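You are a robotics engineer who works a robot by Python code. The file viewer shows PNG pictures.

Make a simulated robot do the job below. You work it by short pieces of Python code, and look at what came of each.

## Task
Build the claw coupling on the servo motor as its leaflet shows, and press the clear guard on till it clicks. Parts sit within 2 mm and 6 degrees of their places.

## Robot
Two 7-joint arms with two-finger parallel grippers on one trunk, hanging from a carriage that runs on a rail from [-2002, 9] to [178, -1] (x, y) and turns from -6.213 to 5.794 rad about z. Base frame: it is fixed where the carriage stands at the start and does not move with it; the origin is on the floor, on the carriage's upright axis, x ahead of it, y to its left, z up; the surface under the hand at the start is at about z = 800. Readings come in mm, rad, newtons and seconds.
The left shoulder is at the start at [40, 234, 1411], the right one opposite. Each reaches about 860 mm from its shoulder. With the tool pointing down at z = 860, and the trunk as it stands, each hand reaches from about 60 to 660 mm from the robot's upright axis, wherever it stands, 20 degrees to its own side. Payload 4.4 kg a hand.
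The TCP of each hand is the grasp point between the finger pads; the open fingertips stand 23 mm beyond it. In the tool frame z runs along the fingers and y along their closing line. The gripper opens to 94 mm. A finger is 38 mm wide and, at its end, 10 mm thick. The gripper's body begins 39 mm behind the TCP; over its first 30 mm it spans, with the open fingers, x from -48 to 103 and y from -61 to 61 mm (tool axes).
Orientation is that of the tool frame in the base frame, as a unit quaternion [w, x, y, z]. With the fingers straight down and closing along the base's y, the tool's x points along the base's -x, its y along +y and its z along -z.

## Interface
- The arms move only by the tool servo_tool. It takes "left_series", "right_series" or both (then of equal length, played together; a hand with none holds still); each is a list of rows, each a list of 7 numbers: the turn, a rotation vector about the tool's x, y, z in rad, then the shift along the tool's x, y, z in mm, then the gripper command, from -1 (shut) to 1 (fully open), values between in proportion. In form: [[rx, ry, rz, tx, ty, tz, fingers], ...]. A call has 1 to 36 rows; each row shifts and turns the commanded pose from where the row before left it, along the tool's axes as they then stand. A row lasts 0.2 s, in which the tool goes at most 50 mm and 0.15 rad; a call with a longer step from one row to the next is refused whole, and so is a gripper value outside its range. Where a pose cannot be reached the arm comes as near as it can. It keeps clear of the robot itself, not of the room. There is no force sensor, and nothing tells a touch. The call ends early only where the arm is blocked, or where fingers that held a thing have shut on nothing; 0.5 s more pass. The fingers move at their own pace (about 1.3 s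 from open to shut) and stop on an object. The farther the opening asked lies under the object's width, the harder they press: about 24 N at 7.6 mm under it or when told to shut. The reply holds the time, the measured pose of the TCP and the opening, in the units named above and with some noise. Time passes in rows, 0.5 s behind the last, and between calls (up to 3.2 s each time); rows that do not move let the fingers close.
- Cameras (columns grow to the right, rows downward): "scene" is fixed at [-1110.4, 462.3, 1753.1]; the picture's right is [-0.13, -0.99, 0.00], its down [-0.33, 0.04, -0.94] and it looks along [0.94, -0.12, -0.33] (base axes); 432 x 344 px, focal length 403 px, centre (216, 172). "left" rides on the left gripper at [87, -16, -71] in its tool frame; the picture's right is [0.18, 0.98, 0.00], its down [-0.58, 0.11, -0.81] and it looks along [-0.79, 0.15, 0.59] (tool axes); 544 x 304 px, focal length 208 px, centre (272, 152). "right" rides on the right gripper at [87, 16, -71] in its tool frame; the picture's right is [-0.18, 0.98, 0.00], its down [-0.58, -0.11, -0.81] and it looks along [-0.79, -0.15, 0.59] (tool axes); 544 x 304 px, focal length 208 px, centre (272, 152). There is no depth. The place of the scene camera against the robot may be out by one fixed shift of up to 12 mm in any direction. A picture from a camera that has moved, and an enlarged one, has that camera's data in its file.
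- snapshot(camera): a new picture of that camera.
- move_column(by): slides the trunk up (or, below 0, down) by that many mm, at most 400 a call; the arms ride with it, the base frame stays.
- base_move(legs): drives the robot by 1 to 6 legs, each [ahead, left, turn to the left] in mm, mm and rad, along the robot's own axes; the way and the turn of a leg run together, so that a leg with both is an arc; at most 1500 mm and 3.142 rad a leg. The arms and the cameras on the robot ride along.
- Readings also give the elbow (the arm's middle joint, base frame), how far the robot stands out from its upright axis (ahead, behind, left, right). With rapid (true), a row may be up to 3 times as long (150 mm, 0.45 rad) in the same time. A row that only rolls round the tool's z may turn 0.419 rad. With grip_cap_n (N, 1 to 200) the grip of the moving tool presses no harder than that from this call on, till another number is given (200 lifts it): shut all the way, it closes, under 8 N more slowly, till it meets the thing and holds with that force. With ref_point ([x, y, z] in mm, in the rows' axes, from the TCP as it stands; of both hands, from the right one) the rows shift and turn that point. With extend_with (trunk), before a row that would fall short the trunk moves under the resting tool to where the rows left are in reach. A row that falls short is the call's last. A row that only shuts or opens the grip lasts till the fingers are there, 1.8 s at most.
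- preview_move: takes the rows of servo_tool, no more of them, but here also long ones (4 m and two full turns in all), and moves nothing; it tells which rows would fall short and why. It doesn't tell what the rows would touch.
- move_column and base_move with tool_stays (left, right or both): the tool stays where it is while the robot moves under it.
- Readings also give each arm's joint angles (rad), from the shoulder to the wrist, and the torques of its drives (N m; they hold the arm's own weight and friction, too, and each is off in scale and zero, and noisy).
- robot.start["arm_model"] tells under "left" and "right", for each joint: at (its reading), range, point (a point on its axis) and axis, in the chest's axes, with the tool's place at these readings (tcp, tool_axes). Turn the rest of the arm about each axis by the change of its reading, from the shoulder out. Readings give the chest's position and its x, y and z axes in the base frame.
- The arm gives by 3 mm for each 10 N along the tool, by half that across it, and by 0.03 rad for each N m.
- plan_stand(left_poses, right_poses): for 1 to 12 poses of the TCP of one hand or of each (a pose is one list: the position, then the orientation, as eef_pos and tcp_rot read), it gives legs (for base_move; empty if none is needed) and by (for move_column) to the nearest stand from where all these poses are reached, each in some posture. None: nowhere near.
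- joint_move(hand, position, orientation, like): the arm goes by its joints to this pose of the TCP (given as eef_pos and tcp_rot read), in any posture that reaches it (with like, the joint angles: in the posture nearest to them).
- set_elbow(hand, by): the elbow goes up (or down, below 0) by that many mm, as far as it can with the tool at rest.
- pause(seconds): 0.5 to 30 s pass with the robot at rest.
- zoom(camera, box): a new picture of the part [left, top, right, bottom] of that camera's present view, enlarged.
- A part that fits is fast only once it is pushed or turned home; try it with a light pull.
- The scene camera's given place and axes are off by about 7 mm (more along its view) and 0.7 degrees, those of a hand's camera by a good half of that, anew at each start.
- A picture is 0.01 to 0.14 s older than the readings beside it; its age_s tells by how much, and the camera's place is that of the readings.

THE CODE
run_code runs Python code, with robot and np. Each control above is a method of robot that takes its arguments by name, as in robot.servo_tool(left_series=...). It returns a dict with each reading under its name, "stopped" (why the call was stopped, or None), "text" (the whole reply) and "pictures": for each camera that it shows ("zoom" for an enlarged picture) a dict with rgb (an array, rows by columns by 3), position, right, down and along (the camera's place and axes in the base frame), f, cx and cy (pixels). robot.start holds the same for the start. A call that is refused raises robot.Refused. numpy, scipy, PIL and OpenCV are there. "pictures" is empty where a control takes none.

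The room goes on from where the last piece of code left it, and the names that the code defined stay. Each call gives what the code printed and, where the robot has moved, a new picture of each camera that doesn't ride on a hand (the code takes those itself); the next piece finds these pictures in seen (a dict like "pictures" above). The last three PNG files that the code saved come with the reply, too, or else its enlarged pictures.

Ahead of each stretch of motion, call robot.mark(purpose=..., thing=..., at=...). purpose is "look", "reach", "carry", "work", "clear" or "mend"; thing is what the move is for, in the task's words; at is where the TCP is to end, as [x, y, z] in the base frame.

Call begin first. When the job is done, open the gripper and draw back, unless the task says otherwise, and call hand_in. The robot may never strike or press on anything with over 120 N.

Request:
begin()

```text
The code runs in /workdir/runs/start0.
time: 0.0
left_eef_pos: [516.3, -16.7, 1162.1]
left_tcp_rot: [0.001, 0.0, 1.0, -0.001]
left_opening: 93.9
left_joint angles: [0.939, 0.082, -0.932, 1.543, 0.845, -2.011, 1.079]
left_joint torques: [13.78, -6.37, 6.29, 5.76, -0.03, -0.13, -0.13]
left_elbow: [355.3, 238.8, 1204.2]
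right_eef_pos: [401.3, -473.5, 1180.5]
right_tcp_rot: [0.0, -0.001, 1.0, -0.001]
right_opening: 93.8
right_joint angles: [0.314, 1.332, -0.344, 1.977, 1.353, -1.642, 0.475]
right_joint torques: [9.54, 14.61, 9.1, 1.41, -0.16, -0.08, -0.03]
right_elbow: [101.4, -595.7, 1326.4]
trunk travel left (down, up): [-548.0, 222.0]
robot x, y, heading: [1.2, -0.1, 0.002]
stands out: [570.0, 94.0, 313.0, 672.0]
chest position: [-0.6, -0.1, 1410.4]
chest axes: [[1.0, 0.0, 0.0], [0.0, 1.0, 0.0], [0.0, 0.0, 1.0]]
at 0 s; pictures: scene
```

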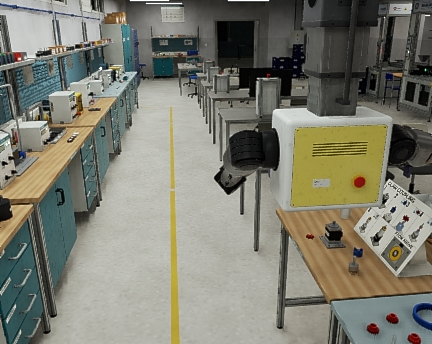

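```python
from PIL import Image
import json
print(robot.start.keys())
print(robot.start['text'])
print(robot.start['arm_model'])
def save(p,name,scale=1):
    im=Image.fromarray(p['rgb'].astype(np.uint8))
    if scale!=1: im=im.resize((int(im.width*scale),int(im.height*scale)),Image.LANCZOS)
    im.save(name)
r=robot.zoom(camera='scene',box=[288,164,432,344])
print(r['text'])
save(r['pictures']['zoom'],'z1.png')
for c in ['left','right']:
    r=robot.snapshot(camera=c)
    p=r['pictures'][c]
    print({k:v for k,v in p.items() if k!='rgb'})
    save(p,c+'.png',2)
```

```text
dict_keys(['stopped', 'text', 'time', 'left_eef_pos', 'left_tcp_rot', 'left_opening', 'left_joint angles', 'left_joint torques', 'left_elbow', 'right_eef_pos', 'right_tcp_rot', 'right_opening', 'right_joint angles', 'right_joint torques', 'right_elbow', 'trunk travel left (down, up)', 'robot x, y, heading', 'stands out', 'chest position', 'chest axes', 'pictures', 'arm_model'])
time: 0.0
left_eef_pos: [516.3, -16.7, 1162.1]
left_tcp_rot: [0.001, 0.0, 1.0, -0.001]
left_opening: 93.9
left_joint angles: [0.939, 0.082, -0.932, 1.543, 0.845, -2.011, 1.079]
left_joint torques: [13.78, -6.37, 6.29, 5.76, -0.03, -0.13, -0.13]
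left_elbow: [355.3, 238.8, 1204.2]
right_eef_pos: [401.3, -473.5, 1180.5]
right_tcp_rot: [0.0, -0.001, 1.0, -0.001]
right_opening: 93.8
right_joint angles: [0.314, 1.332, -0.344, 1.977, 1.353, -1.642, 0.475]
right_joint torques: [9.54, 14.61, 9.1, 1.41, -0.16, -0.08, -0.03]
right_elbow: [101.4, -595.7, 1326.4]
trunk travel left (down, up): [-548.0, 222.0]
robot x, y, heading: [1.2, -0.1, 0.002]
stands out: [570.0, 94.0, 313.0, 672.0]
chest position: [-0.6, -0.1, 1410.4]
chest axes: [[1.0, 0.0, 0.0], [0.0, 1.0, 0.0], [0.0, 0.0, 1.0]]
{'left': {'at': [0.93829, 0.08238, -0.9327, 1.54357, 0.84474, -2.0101, 1.07949], 'range': [[-1.15192, 2.96706], [-0.40143, 2.56563], [-2.56563, 2.56563], [0.03491, 2.51327], [-2.86234, 2.86234], [-2.00713, 2.00713], [-3.00197, 3.00197]], 'point': [[40.0, 161.4, 0.0], [40.0, 234.4, 0.0], [130.3, 243.6, -66.2], [353.7, 240.1, -206.8], [423.0, 160.2, -181.3], [517.5, -16.4, -87.2], [517.5, -16.4, -142.2]], 'axis': [[0.0, -1.0, 0.0], [0.5912, 0.0, 0.8066], [-0.8038, -0.0822, 0.5892], [-0.4353, -0.5936, -0.6768], [-0.4272, 0.798, -0.4251], [-0.8816, -0.472, 0.0], [0.0001, -0.0001, 1.0]], 'slides': [False, False, False, False, False, False, False], 'tcp': [517.5, -16.4, -249.2], 'tool_axes': [[-1.0, -0.0001, 0.0001], [-0.0001, 1.0, 0.0001], [-0.0001, 0.0001, -1.0]]}, 'right': {'at': [0.31398, 1.33081, -0.34296, 1.97711, 1.35193, -1.64235, 0.47543], 'range': [[-1.15192, 2.96706], [-0.40143, 2.56563], [-2.56563, 2.56563], [0.03491, 2.51327], [-2.86234, 2.86234], [-2.00713, 2.00713], [-3.00197, 3.00197]], 'point': [[40.0, -161.4, 0.0], [40.0, -234.3, 0.0], [48.2, -343.5, -25.4], [98.7, -595.6, -85.3], [205.4, -574.9, -84.6], [401.6, -473.7, -68.8], [401.6, -473.7, -123.8]], 'axis': [[0.0, -1.0, 0.0], [-0.9511, 0.0, -0.3089], [0.0734, -0.9713, -0.226],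 [0.0374, -0.2238, 0.9739], [0.8864, 0.4574, 0.0711], [0.4585, -0.8887, 0.0011], [0.0002, -0.0011, -1.0]], 'slides': [False, False, False, False, False, False, False], 'tcp': [401.6, -473.8, -230.8], 'tool_axes': [[-1.0, -0.0008, -0.0002], [-0.0008, 1.0, -0.0011], [0.0002, -0.0011, -1.0]]}}
1.91 times; it has an f, cx and cy of its own
{'position': array([ 430.9,  -33.6, 1231.9]), 'right': array([-1.856e-01,  9.826e-01, -5.000e-04]), 'down': array([0.5809, 0.1101, 0.8065]), 'along': array([ 0.7925,  0.1494, -0.5912]), 'f': 207.6, 'cx': 272.0, 'cy': 152.0, 'age_s': 0.029}
{'position': array([ 312.9, -457.3, 1253.2]), 'right': array([ 0.1837,  0.983 , -0.0016]), 'down': array([ 0.5815, -0.1074,  0.8064]), 'along': array([ 0.7925, -0.1491, -0.5914]), 'f': 207.6, 'cx': 272.0, 'cy': 152.0, 'age_s': 0.029}
at 0 s; pictures: z1.png, left.png, right.png
```

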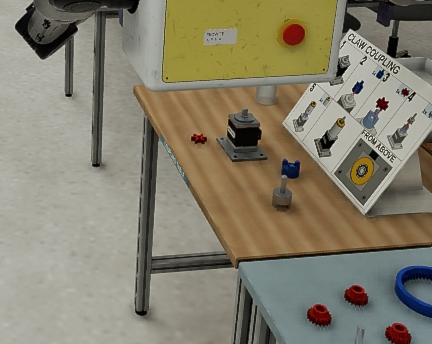

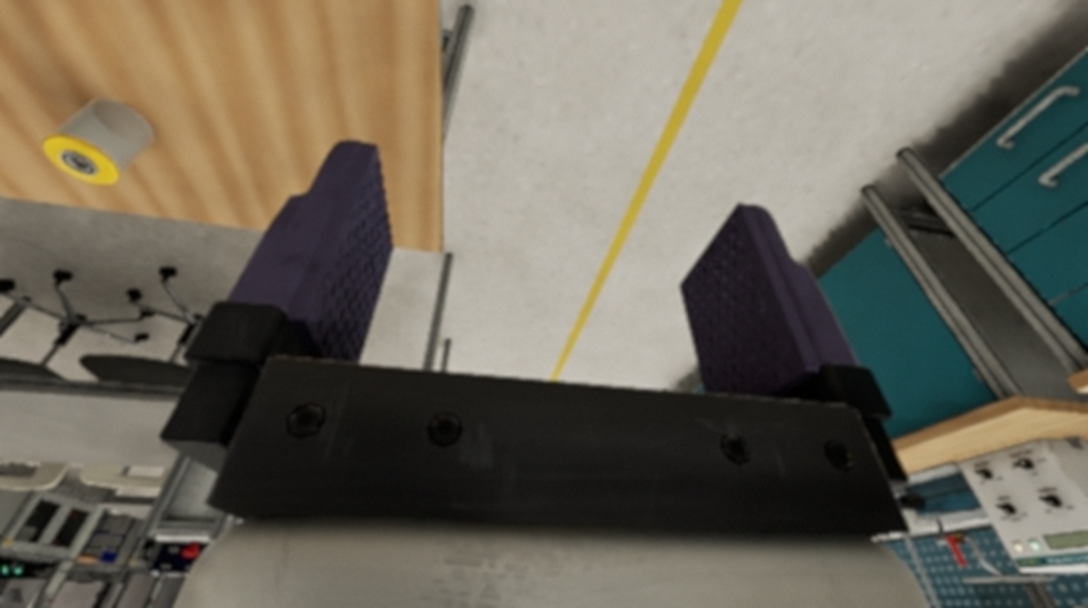

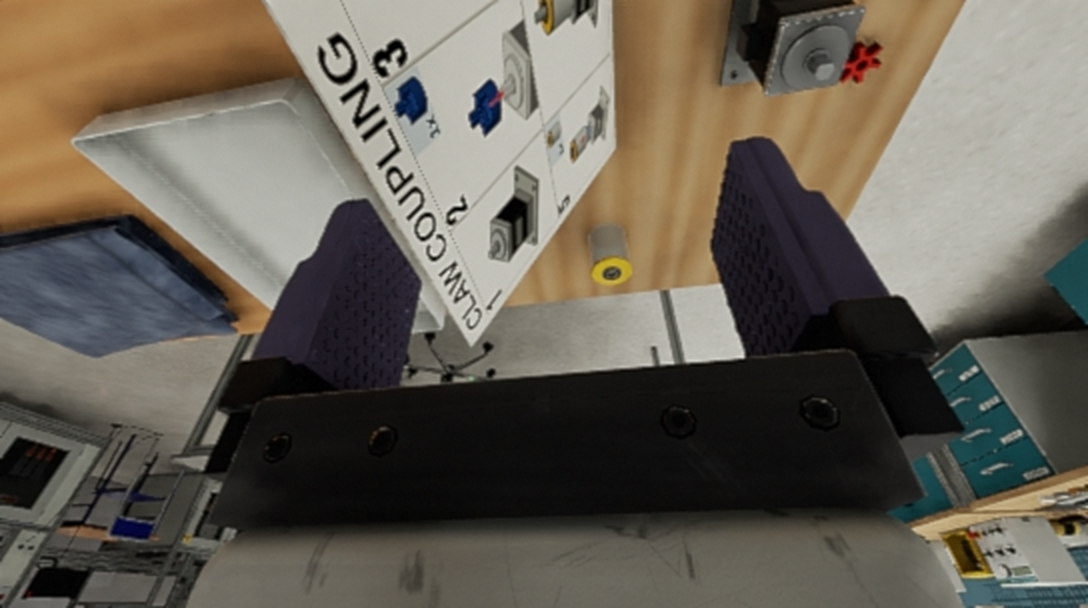

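```python
def Z(cam,box,name,scale=2):
    r=robot.zoom(camera=cam,box=list(box))
    p=r['pictures']['zoom']
    save(p,name,scale)
    return p
p=Z('scene',[352,176,432,280],'a.png',3)
print(p['rgb'].shape,{k:v for k,v in p.items() if k!='rgb'})
p=Z('scene',[376,182,432,232],'b.png',3)
print(p['rgb'].shape,{k:v for k,v in p.items() if k!='rgb'})
p=Z('scene',[352,204,420,278],'c.png',3)
```

```text
(344, 432, 3) {'position': array([-1110.4,   462.3,  1753.1]), 'right': array([-0.1283, -0.9917,  0.    ]), 'down': array([-0.326 ,  0.0422, -0.9444]), 'along': array([ 0.9366, -0.1212, -0.3287]), 'f': 1333.2, 'cx': -282.5, 'cy': -13.2, 'age_s': 0.053}
(344, 432, 3) {'position': array([-1110.4,   462.3,  1753.1]), 'right': array([-0.1283, -0.9917,  0.    ]), 'down': array([-0.326 ,  0.0422, -0.9444]), 'along': array([ 0.9366, -0.1212, -0.3287]), 'f': 2773.0, 'cx': -1054.1, 'cy': -68.8, 'age_s': 0.053}
at 0 s; pictures: a.png, b.png, c.png
```

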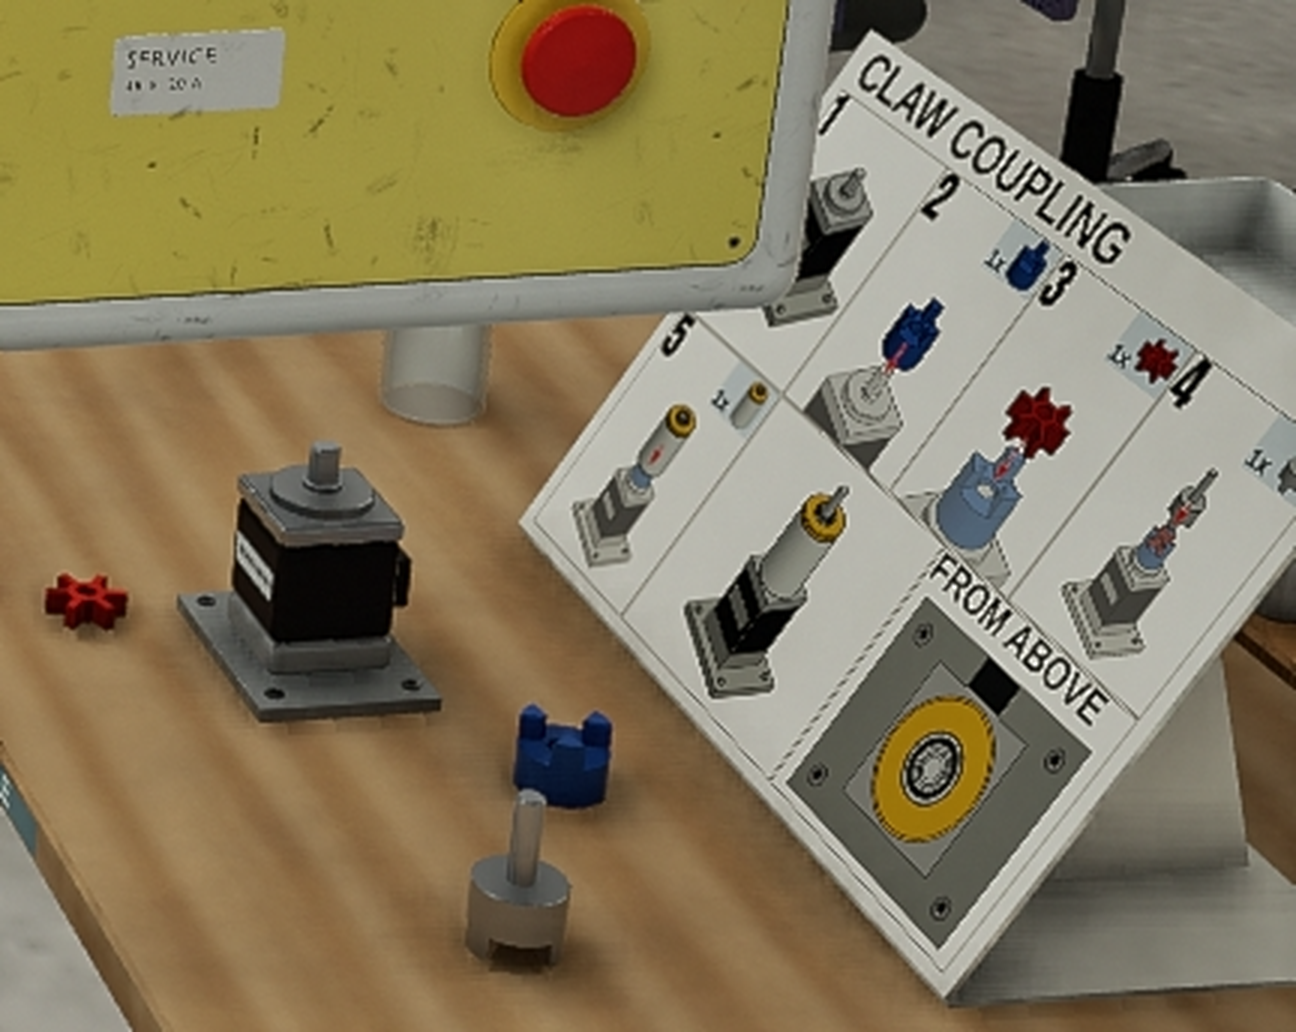

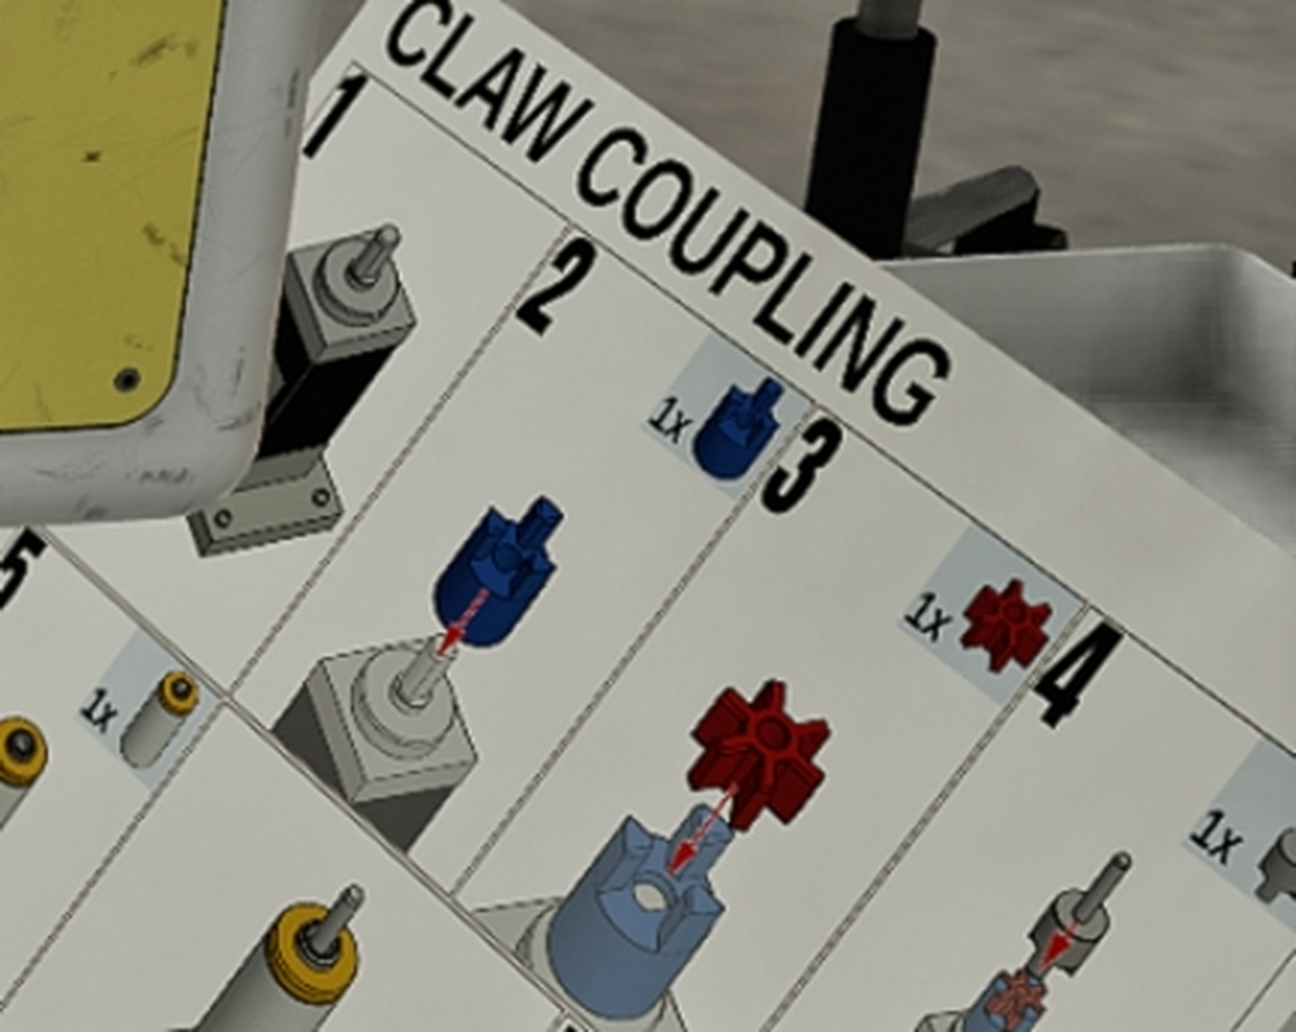

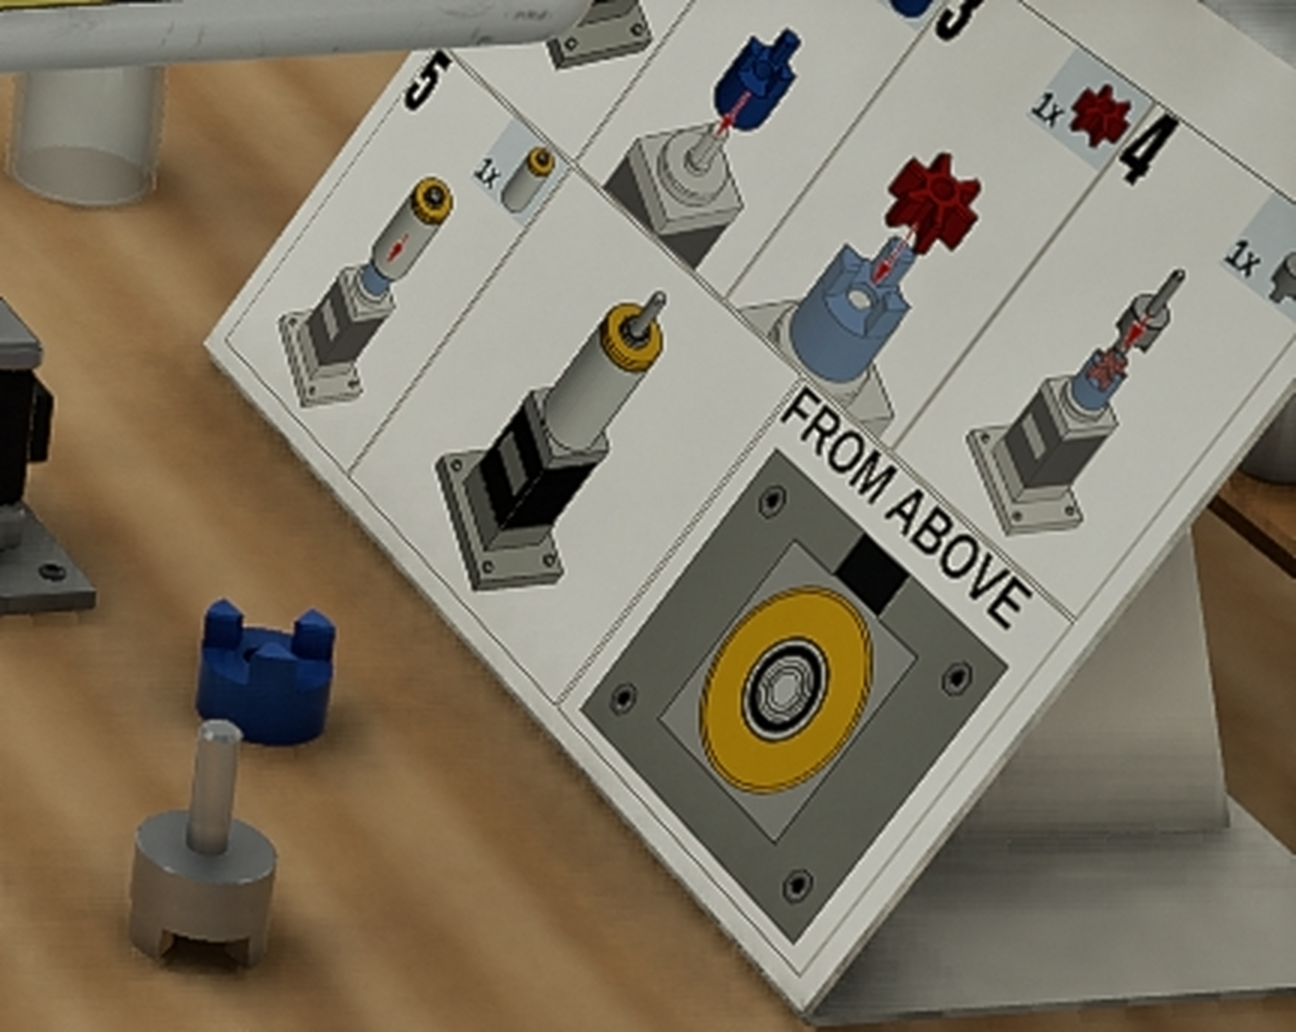

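```python
P={}
P['s_motor']=Z('scene',[315,217,351,252],'a.png',3)
P['s_hubs']=Z('scene',[338,243,376,277],'b.png',3)
P['s_spider']=Z('scene',[298,228,322,246],'c.png',3)
for k in P: print(k,{a:v for a,v in P[k].items() if a in('f','cx','cy')})
```

```text
s_motor {'f': 3961.4, 'cx': -933.9, 'cy': -442.3}
s_hubs {'f': 4077.9, 'cx': -1210.6, 'cy': -718.4}
s_spider {'f': 6448.7, 'cx': -1288.0, 'cy': -868.0}
at 0 s; pictures: a.png, b.png, c.png
```

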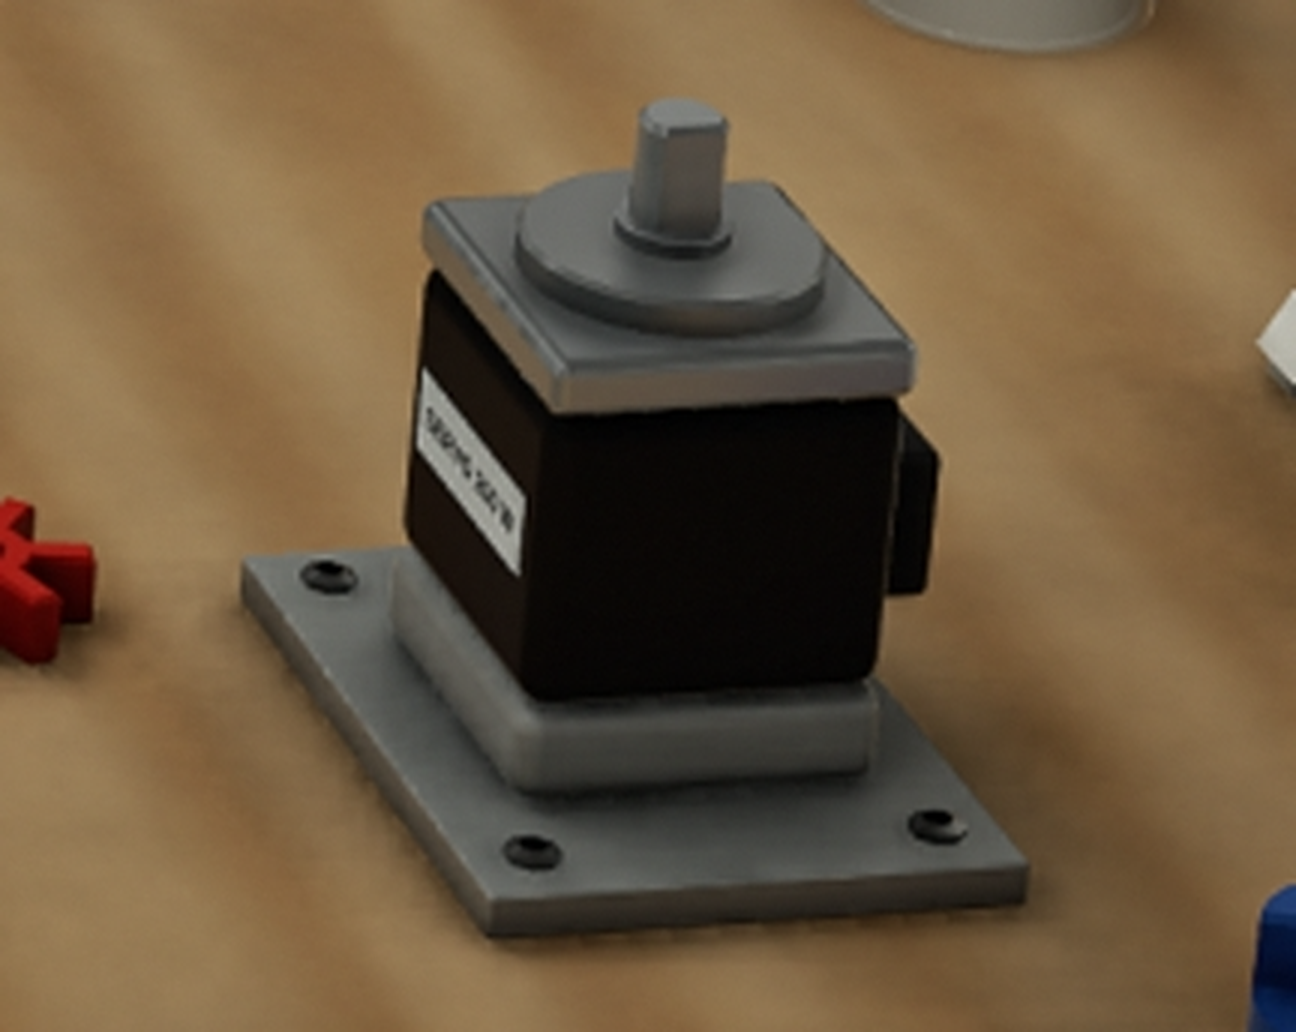

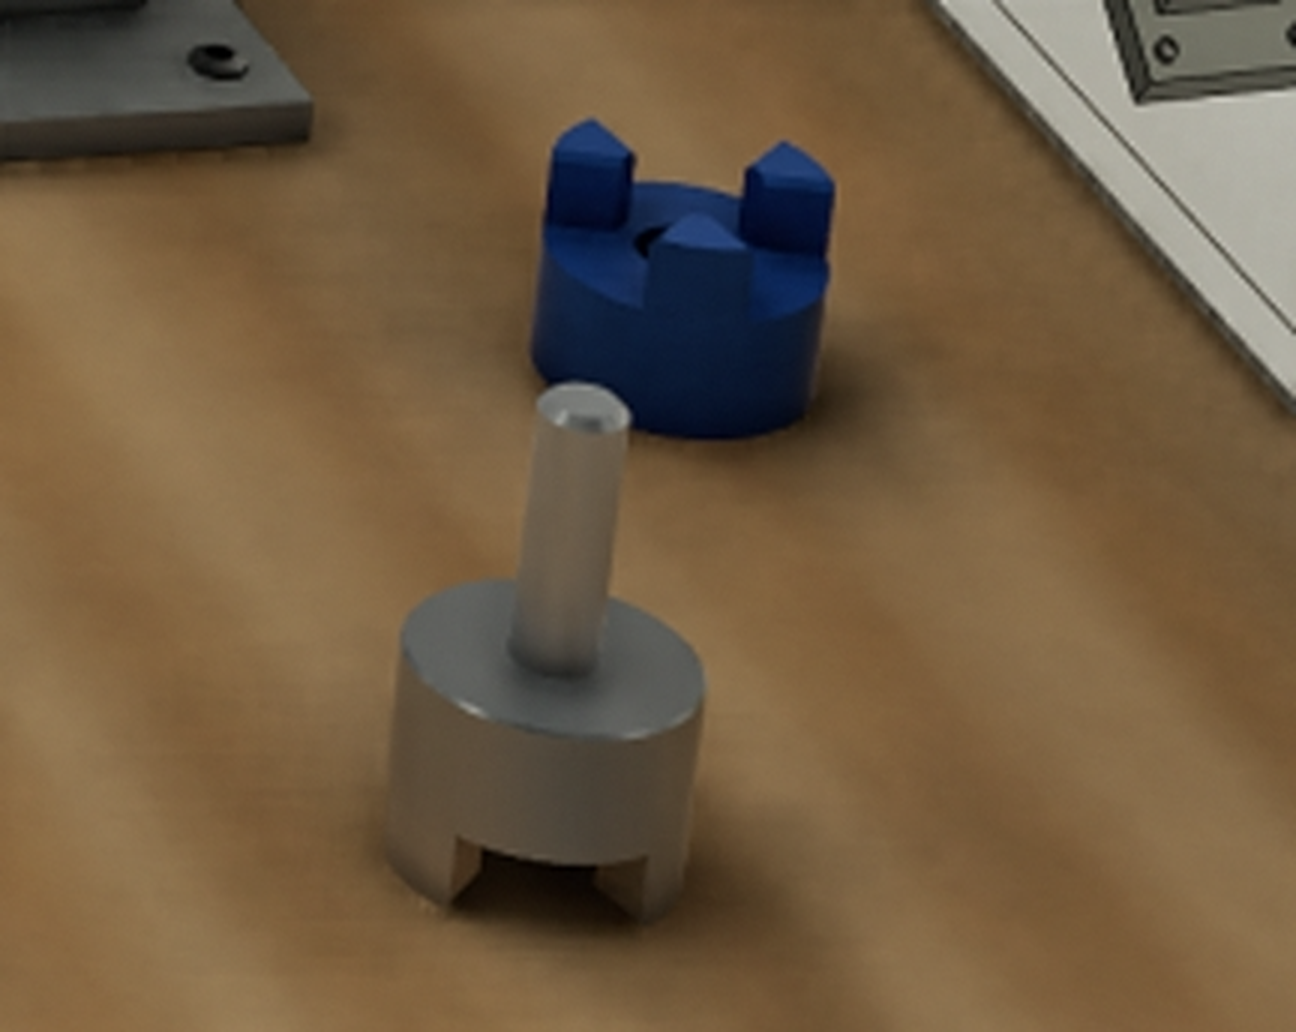

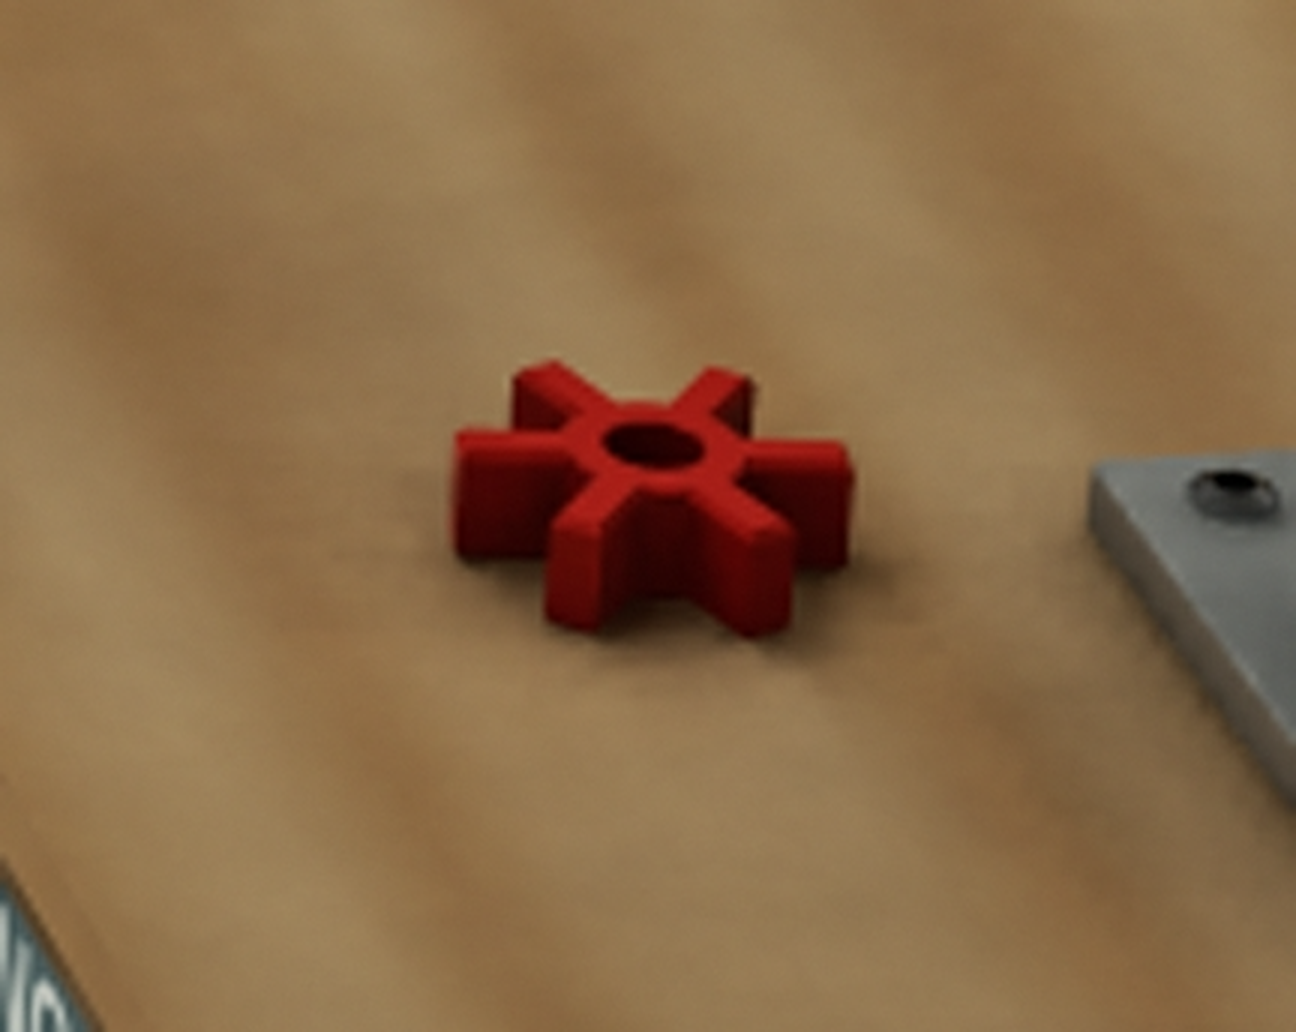

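```python
P['r_motor']=Z('right',[355,0,450,55],'a.png',2)
P['r_guard']=Z('right',[265,103,345,150],'b.png',2)
P['l_guard']=Z('left',[5,40,105,100],'c.png',2)
for k in P: print(k,{a:v for a,v in P[k].items() if a in('f','cx','cy')})
```

```text
s_motor {'f': 3961.4, 'cx': -933.9, 'cy': -442.3}
s_hubs {'f': 4077.9, 'cx': -1210.6, 'cy': -718.4}
s_spider {'f': 6448.7, 'cx': -1288.0, 'cy': -868.0}
r_motor {'f': 1147.2, 'cx': -449.3, 'cy': 840.1}
r_guard {'f': 1342.5, 'cx': 58.6, 'cy': 316.9}
l_guard {'f': 1051.6, 'cx': 1371.5, 'cy': 567.5}
at 0 s; pictures: a.png, b.png, c.png
```

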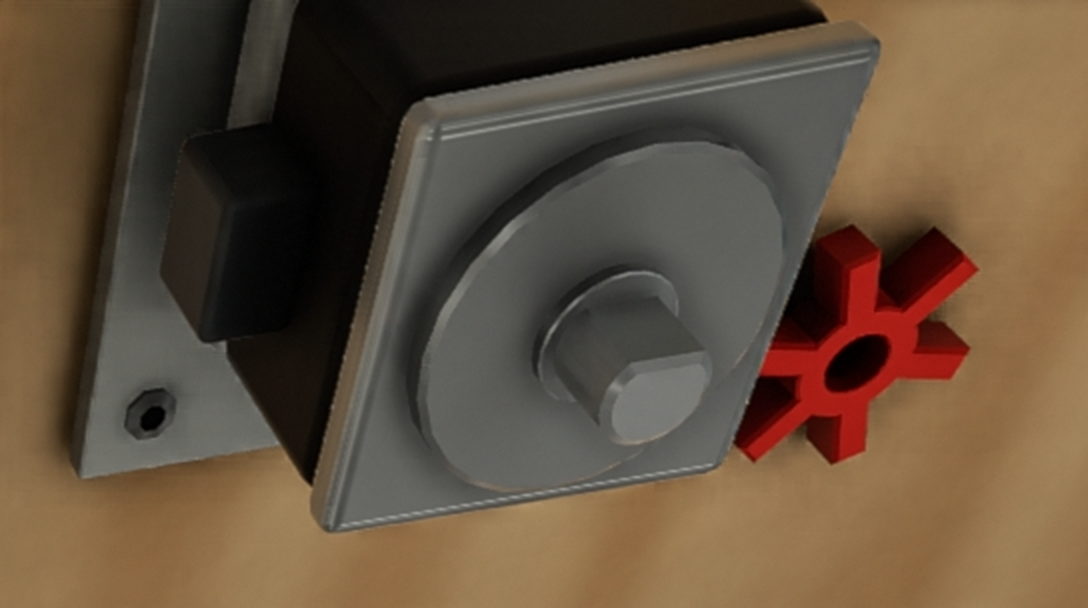

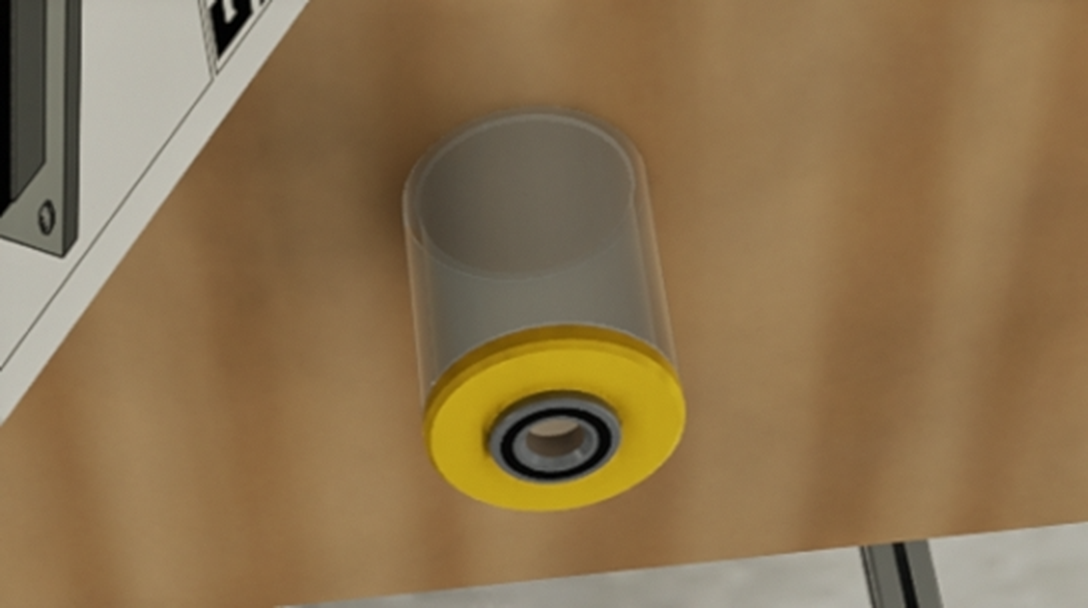

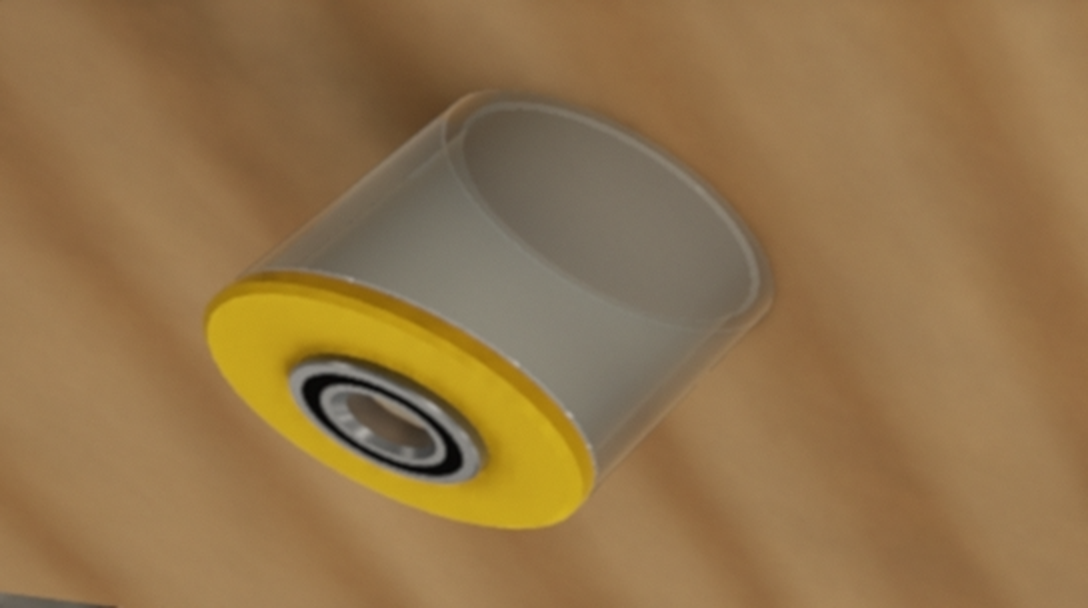

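```python
from scipy.spatial.transform import Rotation as Rot
from scipy.optimize import least_squares
import cv2
np.set_printoptions(precision=3,suppress=True,linewidth=150)
def ray(p,u,v,s=1):
    u=u/s; v=v/s
    d=p['along']+p['right']*(u-p['cx'])/p['f']+p['down']*(v-p['cy'])/p['f']
    return np.array(p['position'],float), d/np.linalg.norm(d)
def onz(p,u,v,z,s=1):
    o,d=ray(p,u,v,s); return o+d*(z-o[2])/d[2]
def proj(p,X,s=1):
    X=np.atleast_2d(X)-p['position']
    z=X@p['along']
    return np.stack([p['cx']+p['f']*(X@p['right'])/z,p['cy']+p['f']*(X@p['down'])/z],1)*s
def tri(rays):
    A=np.zeros((3,3));b=np.zeros(3)
    for o,d in rays:
        M=np.eye(3)-np.outer(d,d);A+=M;b+=M@o
    X=np.linalg.solve(A,b)
    return X,[float(np.linalg.norm(np.cross(X-o,d))) for o,d in rays]
print('shaft top',tri([ray(P['s_motor'],684,114,3),ray(P['r_motor'],657,398,2)]))
print('spider top',tri([ray(P['s_spider'],653,444,3),ray(P['r_motor'],857,362,2)]))
print('guard top',tri([ray(P['l_guard'],383,420,2),ray(P['r_guard'],555,441,2)]))
print('guard bot',tri([ray(P['l_guard'],608,210,2),ray(P['r_guard'],526,194,2)]))
print('blue',onz(P['s_hubs'],676,365,800,3), onz(P['s_hubs'],532,355,800,3),onz(P['s_hubs'],818,385,800,3))
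print('grey',onz(P['s_hubs'],535,870,800,3))
for uv in [(243,598),(490,936),(1026,901)]: print('plate',onz(P['s_motor'],*uv,800,3))
for uv in [(520,525),(947,1002),(1295,980)]: 
    pp=dict(robot.start['pictures']['scene']); pp.update(f=1333.2,cx=-282.5,cy=-13.2)
    print('leaflet',onz(pp,*uv,800,3))
pr=robot.snapshot(camera='right')['pictures']['right']
print('leaflet top corner',tri([ray(pp,870,30,3),ray(pr,472,345,2)]))
print('leaflet bottom corner',tri([ray(pp,520,525,3),ray(pr,616,149,2)]))
ps=robot.start['pictures']['scene']
for uv in [(274,209),(328,301),(432,294)]: print('table',onz(ps,*uv,800))
```

```text
shaft top (array([ 486.282, -288.045,  936.197]), [7.073605842924356, 7.073605842924232])
spider top (array([ 542.65 , -201.509,  836.848]), [6.8877963644321545, 6.887796364432361])
guard top (array([ 766.303, -446.019,  873.526]), [1.887701540509518, 1.8877015405095479])
guard bot (array([ 765.363, -445.622,  799.042]), [1.8842305764058076, 1.8842305764056781])
blue [ 390.996 -378.703  800.   ] [ 396.455 -358.714  800.   ] [ 382.906 -397.009  800.   ]
grey [ 266.586 -298.06   800.   ]
plate [ 573.379 -266.745  800.   ]
plate [ 462.068 -264.619  800.   ]
plate [ 461.62  -353.142  800.   ]
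leaflet [ 636.301 -474.913  800.   ]
leaflet [ 206.744 -458.473  800.   ]
leaflet [ 203.076 -611.681  800.   ]
leaflet top corner (array([ 519.443, -547.007, 1116.926]), [7.70992047971802, 7.709920479717989])
leaflet bottom corner (array([ 585.863, -436.556,  836.528]), [11.52031780850844, 11.520317808508485])
table [ 927.477 -134.357  800.   ]
table [  92.815 -116.659  800.   ]
table [  82.366 -530.125  800.   ]
at 0 s; pictures: none, as the robot has not moved
```

```python
import time
t=time.time()
for i in range(4):
    r=robot.snapshot(camera='right'); p=r['pictures']['right']
    print(list(r.keys()),p['position'],p['along'],p['right'])
print(r['text'],time.time()-t)
def mosaic(cam,box,k=5):
    # returns a virtual picture of the box at k times
    W,H=(544,304) if cam!='scene' else (432,344)
    base=robot.snapshot(camera=cam)['pictures'][cam]
    l,t,r_,b=box
    tw,th=W/k,H/k
    nx=max(1,int(np.ceil((r_-l)/(tw-4))));ny=max(1,int(np.ceil((b-t)/(th-4))))
    out=dict(base); out['f']=base['f']*k; out['cx']=(base['cx']-l)*k; out['cy']=(base['cy']-t)*k
    OW,OH=int((r_-l)*k),int((b-t)*k)
    acc=np.zeros((OH,OW,3),np.float32);w=np.zeros((OH,OW),np.float32)
    for x0 in np.linspace(l,max(l,r_-tw),nx):
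        for y0 in np.linspace(t,max(t,b-th),ny):
            x0_=int(min(round(x0),W-np.ceil(tw)));y0_=int(min(round(y0),H-np.ceil(th)))
            p=robot.zoom(camera=cam,box=[x0_,y0_,int(x0_+np.ceil(tw)),int(y0_+np.ceil(th))])['pictures']['zoom']
            s=out['f']/p['f']
            M=np.array([[s,0,out['cx']-s*p['cx']+0.5*s-0.5],[0,s,out['cy']-s*p['cy']+0.5*s-0.5]])
            acc+=cv2.warpAffine(p['rgb'].astype(np.float32),M,(OW,OH),flags=cv2.INTER_LINEAR)
            w+=cv2.warpAffine(np.ones(p['rgb'].shape[:2],np.float32),M,(OW,OH),flags=cv2.INTER_LINEAR)
    out['rgb']=np.clip(acc/np.maximum(w,1e-3)[...,None],0,255).astype(np.uint8)
    return out
t=time.time()
P['r0']=mosaic('right',[0,0,544,220],4)
print(time.time()-t)
save(P['r0'],'a.png')
```

```text
['stopped', 'text', 'taken', 'pictures'] [ 312.9 -457.3 1253.2] [ 0.792 -0.149 -0.591] [ 0.184  0.983 -0.002]
['stopped', 'text', 'taken', 'pictures'] [ 312.9 -457.3 1253.2] [ 0.792 -0.149 -0.591] [ 0.184  0.983 -0.002]
['stopped', 'text', 'taken', 'pictures'] [ 312.9 -457.3 1253.2] [ 0.792 -0.149 -0.591] [ 0.184  0.983 -0.002]
['stopped', 'text', 'taken', 'pictures'] [ 312.9 -457.3 1253.2] [ 0.792 -0.149 -0.591] [ 0.184  0.983 -0.002]
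taken 0.6853113174438477
4.776897192001343
at 0 s; pictures: none, as the robot has not moved
```

View /workdir/runs/start0/a.png

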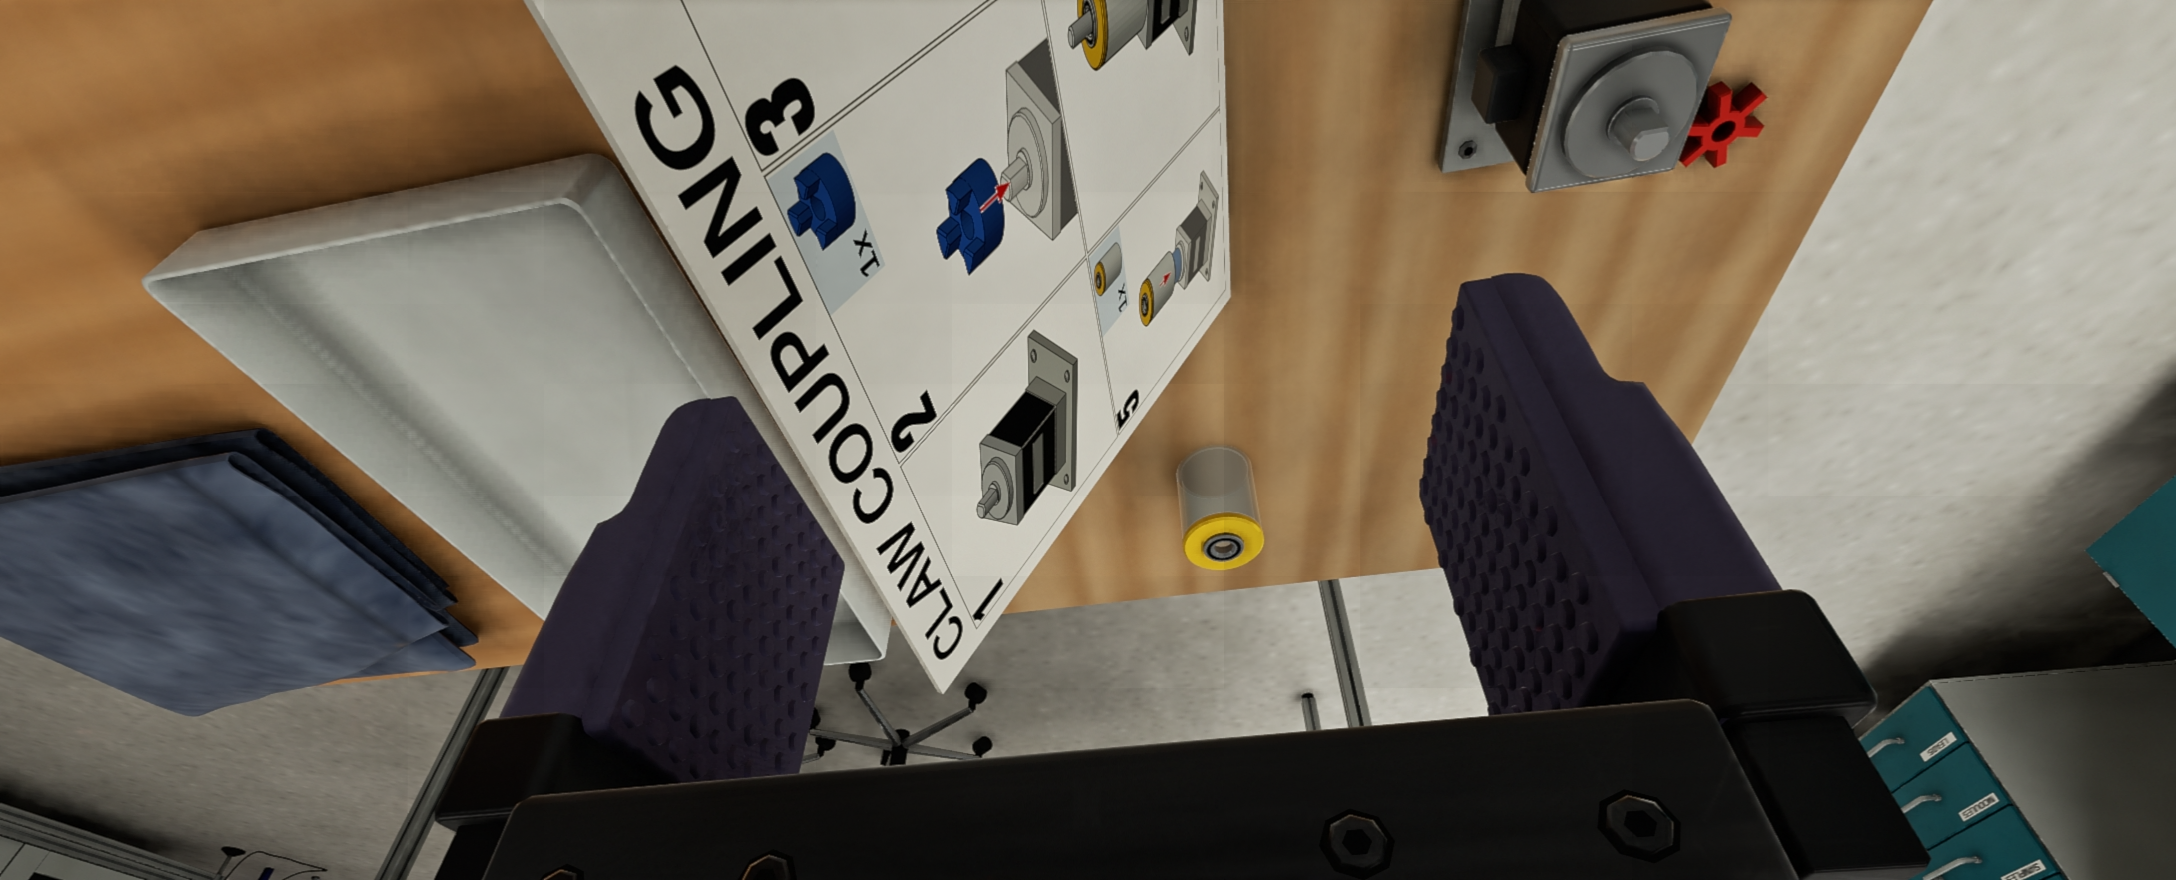

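```python
P['s0']=mosaic('scene',[272,164,432,310],6)
P['l0']=mosaic('left',[0,0,544,220],4)
def corr(p,w,dp):
    q=dict(p);R=Rot.from_rotvec(w).as_matrix()
    for k in('right','down','along'): q[k]=R@p[k]
    q['position']=p['position']+dp
    return q
pairs=[((P['s_motor'],684,114,3),(P['r_motor'],657,398,2),None),
((P['s_spider'],653,444,3),(P['r_motor'],857,362,2),813),
((pp,870,30,3),(P['r0'],944,692,1),None),
((pp,520,525,3),(P['r0'],1231,297,1),803),
((pp,433,400,3),(P['r_guard'],526,194,2),800),
((P['s_motor'],560,372,3),(P['r_motor'],878,45,2),None),
((P['s_motor'],772,183,3),(P['r_motor'],330,530,2),None)]
def res(x):
    o=list(x[:3]/0.012)+list(x[3:6]/10)
    for i,(a,b,z) in enumerate(pairs):
        X=x[6+3*i:9+3*i]
        oo,d=ray(corr(a[0],x[:3],x[3:6]),*a[1:]);o+=list(np.cross(X-oo,d))
        oo,d=ray(*b);o+=list(np.cross(X-oo,d))
        if z: o.append(X[2]-z)
    return np.array(o)
x0=np.r_[np.zeros(6),np.concatenate([tri([ray(*a),ray(*b)])[0] for a,b,z in pairs])]
s=least_squares(res,x0);print(s.x[:6],s.cost);print(s.x[6:].reshape(-1,3))
SC=s.x[:6].copy()
sc=lambda p:corr(p,SC[:3],SC[3:])
print('blue',onz(sc(P['s_hubs']),676,368,800,3))
print('grey',onz(sc(P['s_hubs']),535,875,800,3))
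for uv in [(520,525),(947,1002),(1295,980)]: print('leaflet',onz(sc(pp),*uv,801,3))
A=s.x[6+9:6+12];T=s.x[6+6:6+9];B=onz(sc(pp),947,998,803,3)
ex=(B-A);ey=(A-T);print(np.linalg.norm(ex),np.linalg.norm(ey),ex@ey)
def rect(p,O,ex,ey,W,H):
    u,v=np.meshgrid((np.arange(W)+.5)/W,(np.arange(H)+.5)/H)
    X=O+u.reshape(-1,1)*ex+v.reshape(-1,1)*ey
    uv=(proj(p,X)-0.5).astype(np.float32).reshape(H,W,2)
    return cv2.remap(p['rgb'],uv[...,0],uv[...,1],cv2.INTER_CUBIC)
Image.fromarray(rect(sc(P['s0']),T,ex,ey,1300,1100)).save('a.png')
Image.fromarray(rect(P['r0'],T,ex,ey,1300,1100)).save('b.png')
```

```text
[ 0.011  0.001  0.011  2.38   2.641 -1.35 ] 1.1176153265288011
[[ 506.062 -268.931  912.825]
 [ 562.7   -180.036  812.957]
 [ 625.955 -583.394 1058.689]
 [ 618.162 -426.947  802.85 ]
 [ 766.98  -446.039  800.156]
 [ 477.301 -239.73   884.395]
 [ 534.597 -297.834  884.599]]
blue [ 381.08  -338.035  800.   ]
grey [ 258.518 -260.428  800.   ]
leaflet [ 620.798 -428.488  801.   ]
leaflet [ 198.616 -417.63   801.   ]
leaflet [ 194.4  -566.83  801.  ]
419.7514817037669 299.9831912350364 4743.464109340076
at 0 s; pictures: a.png, b.png
```

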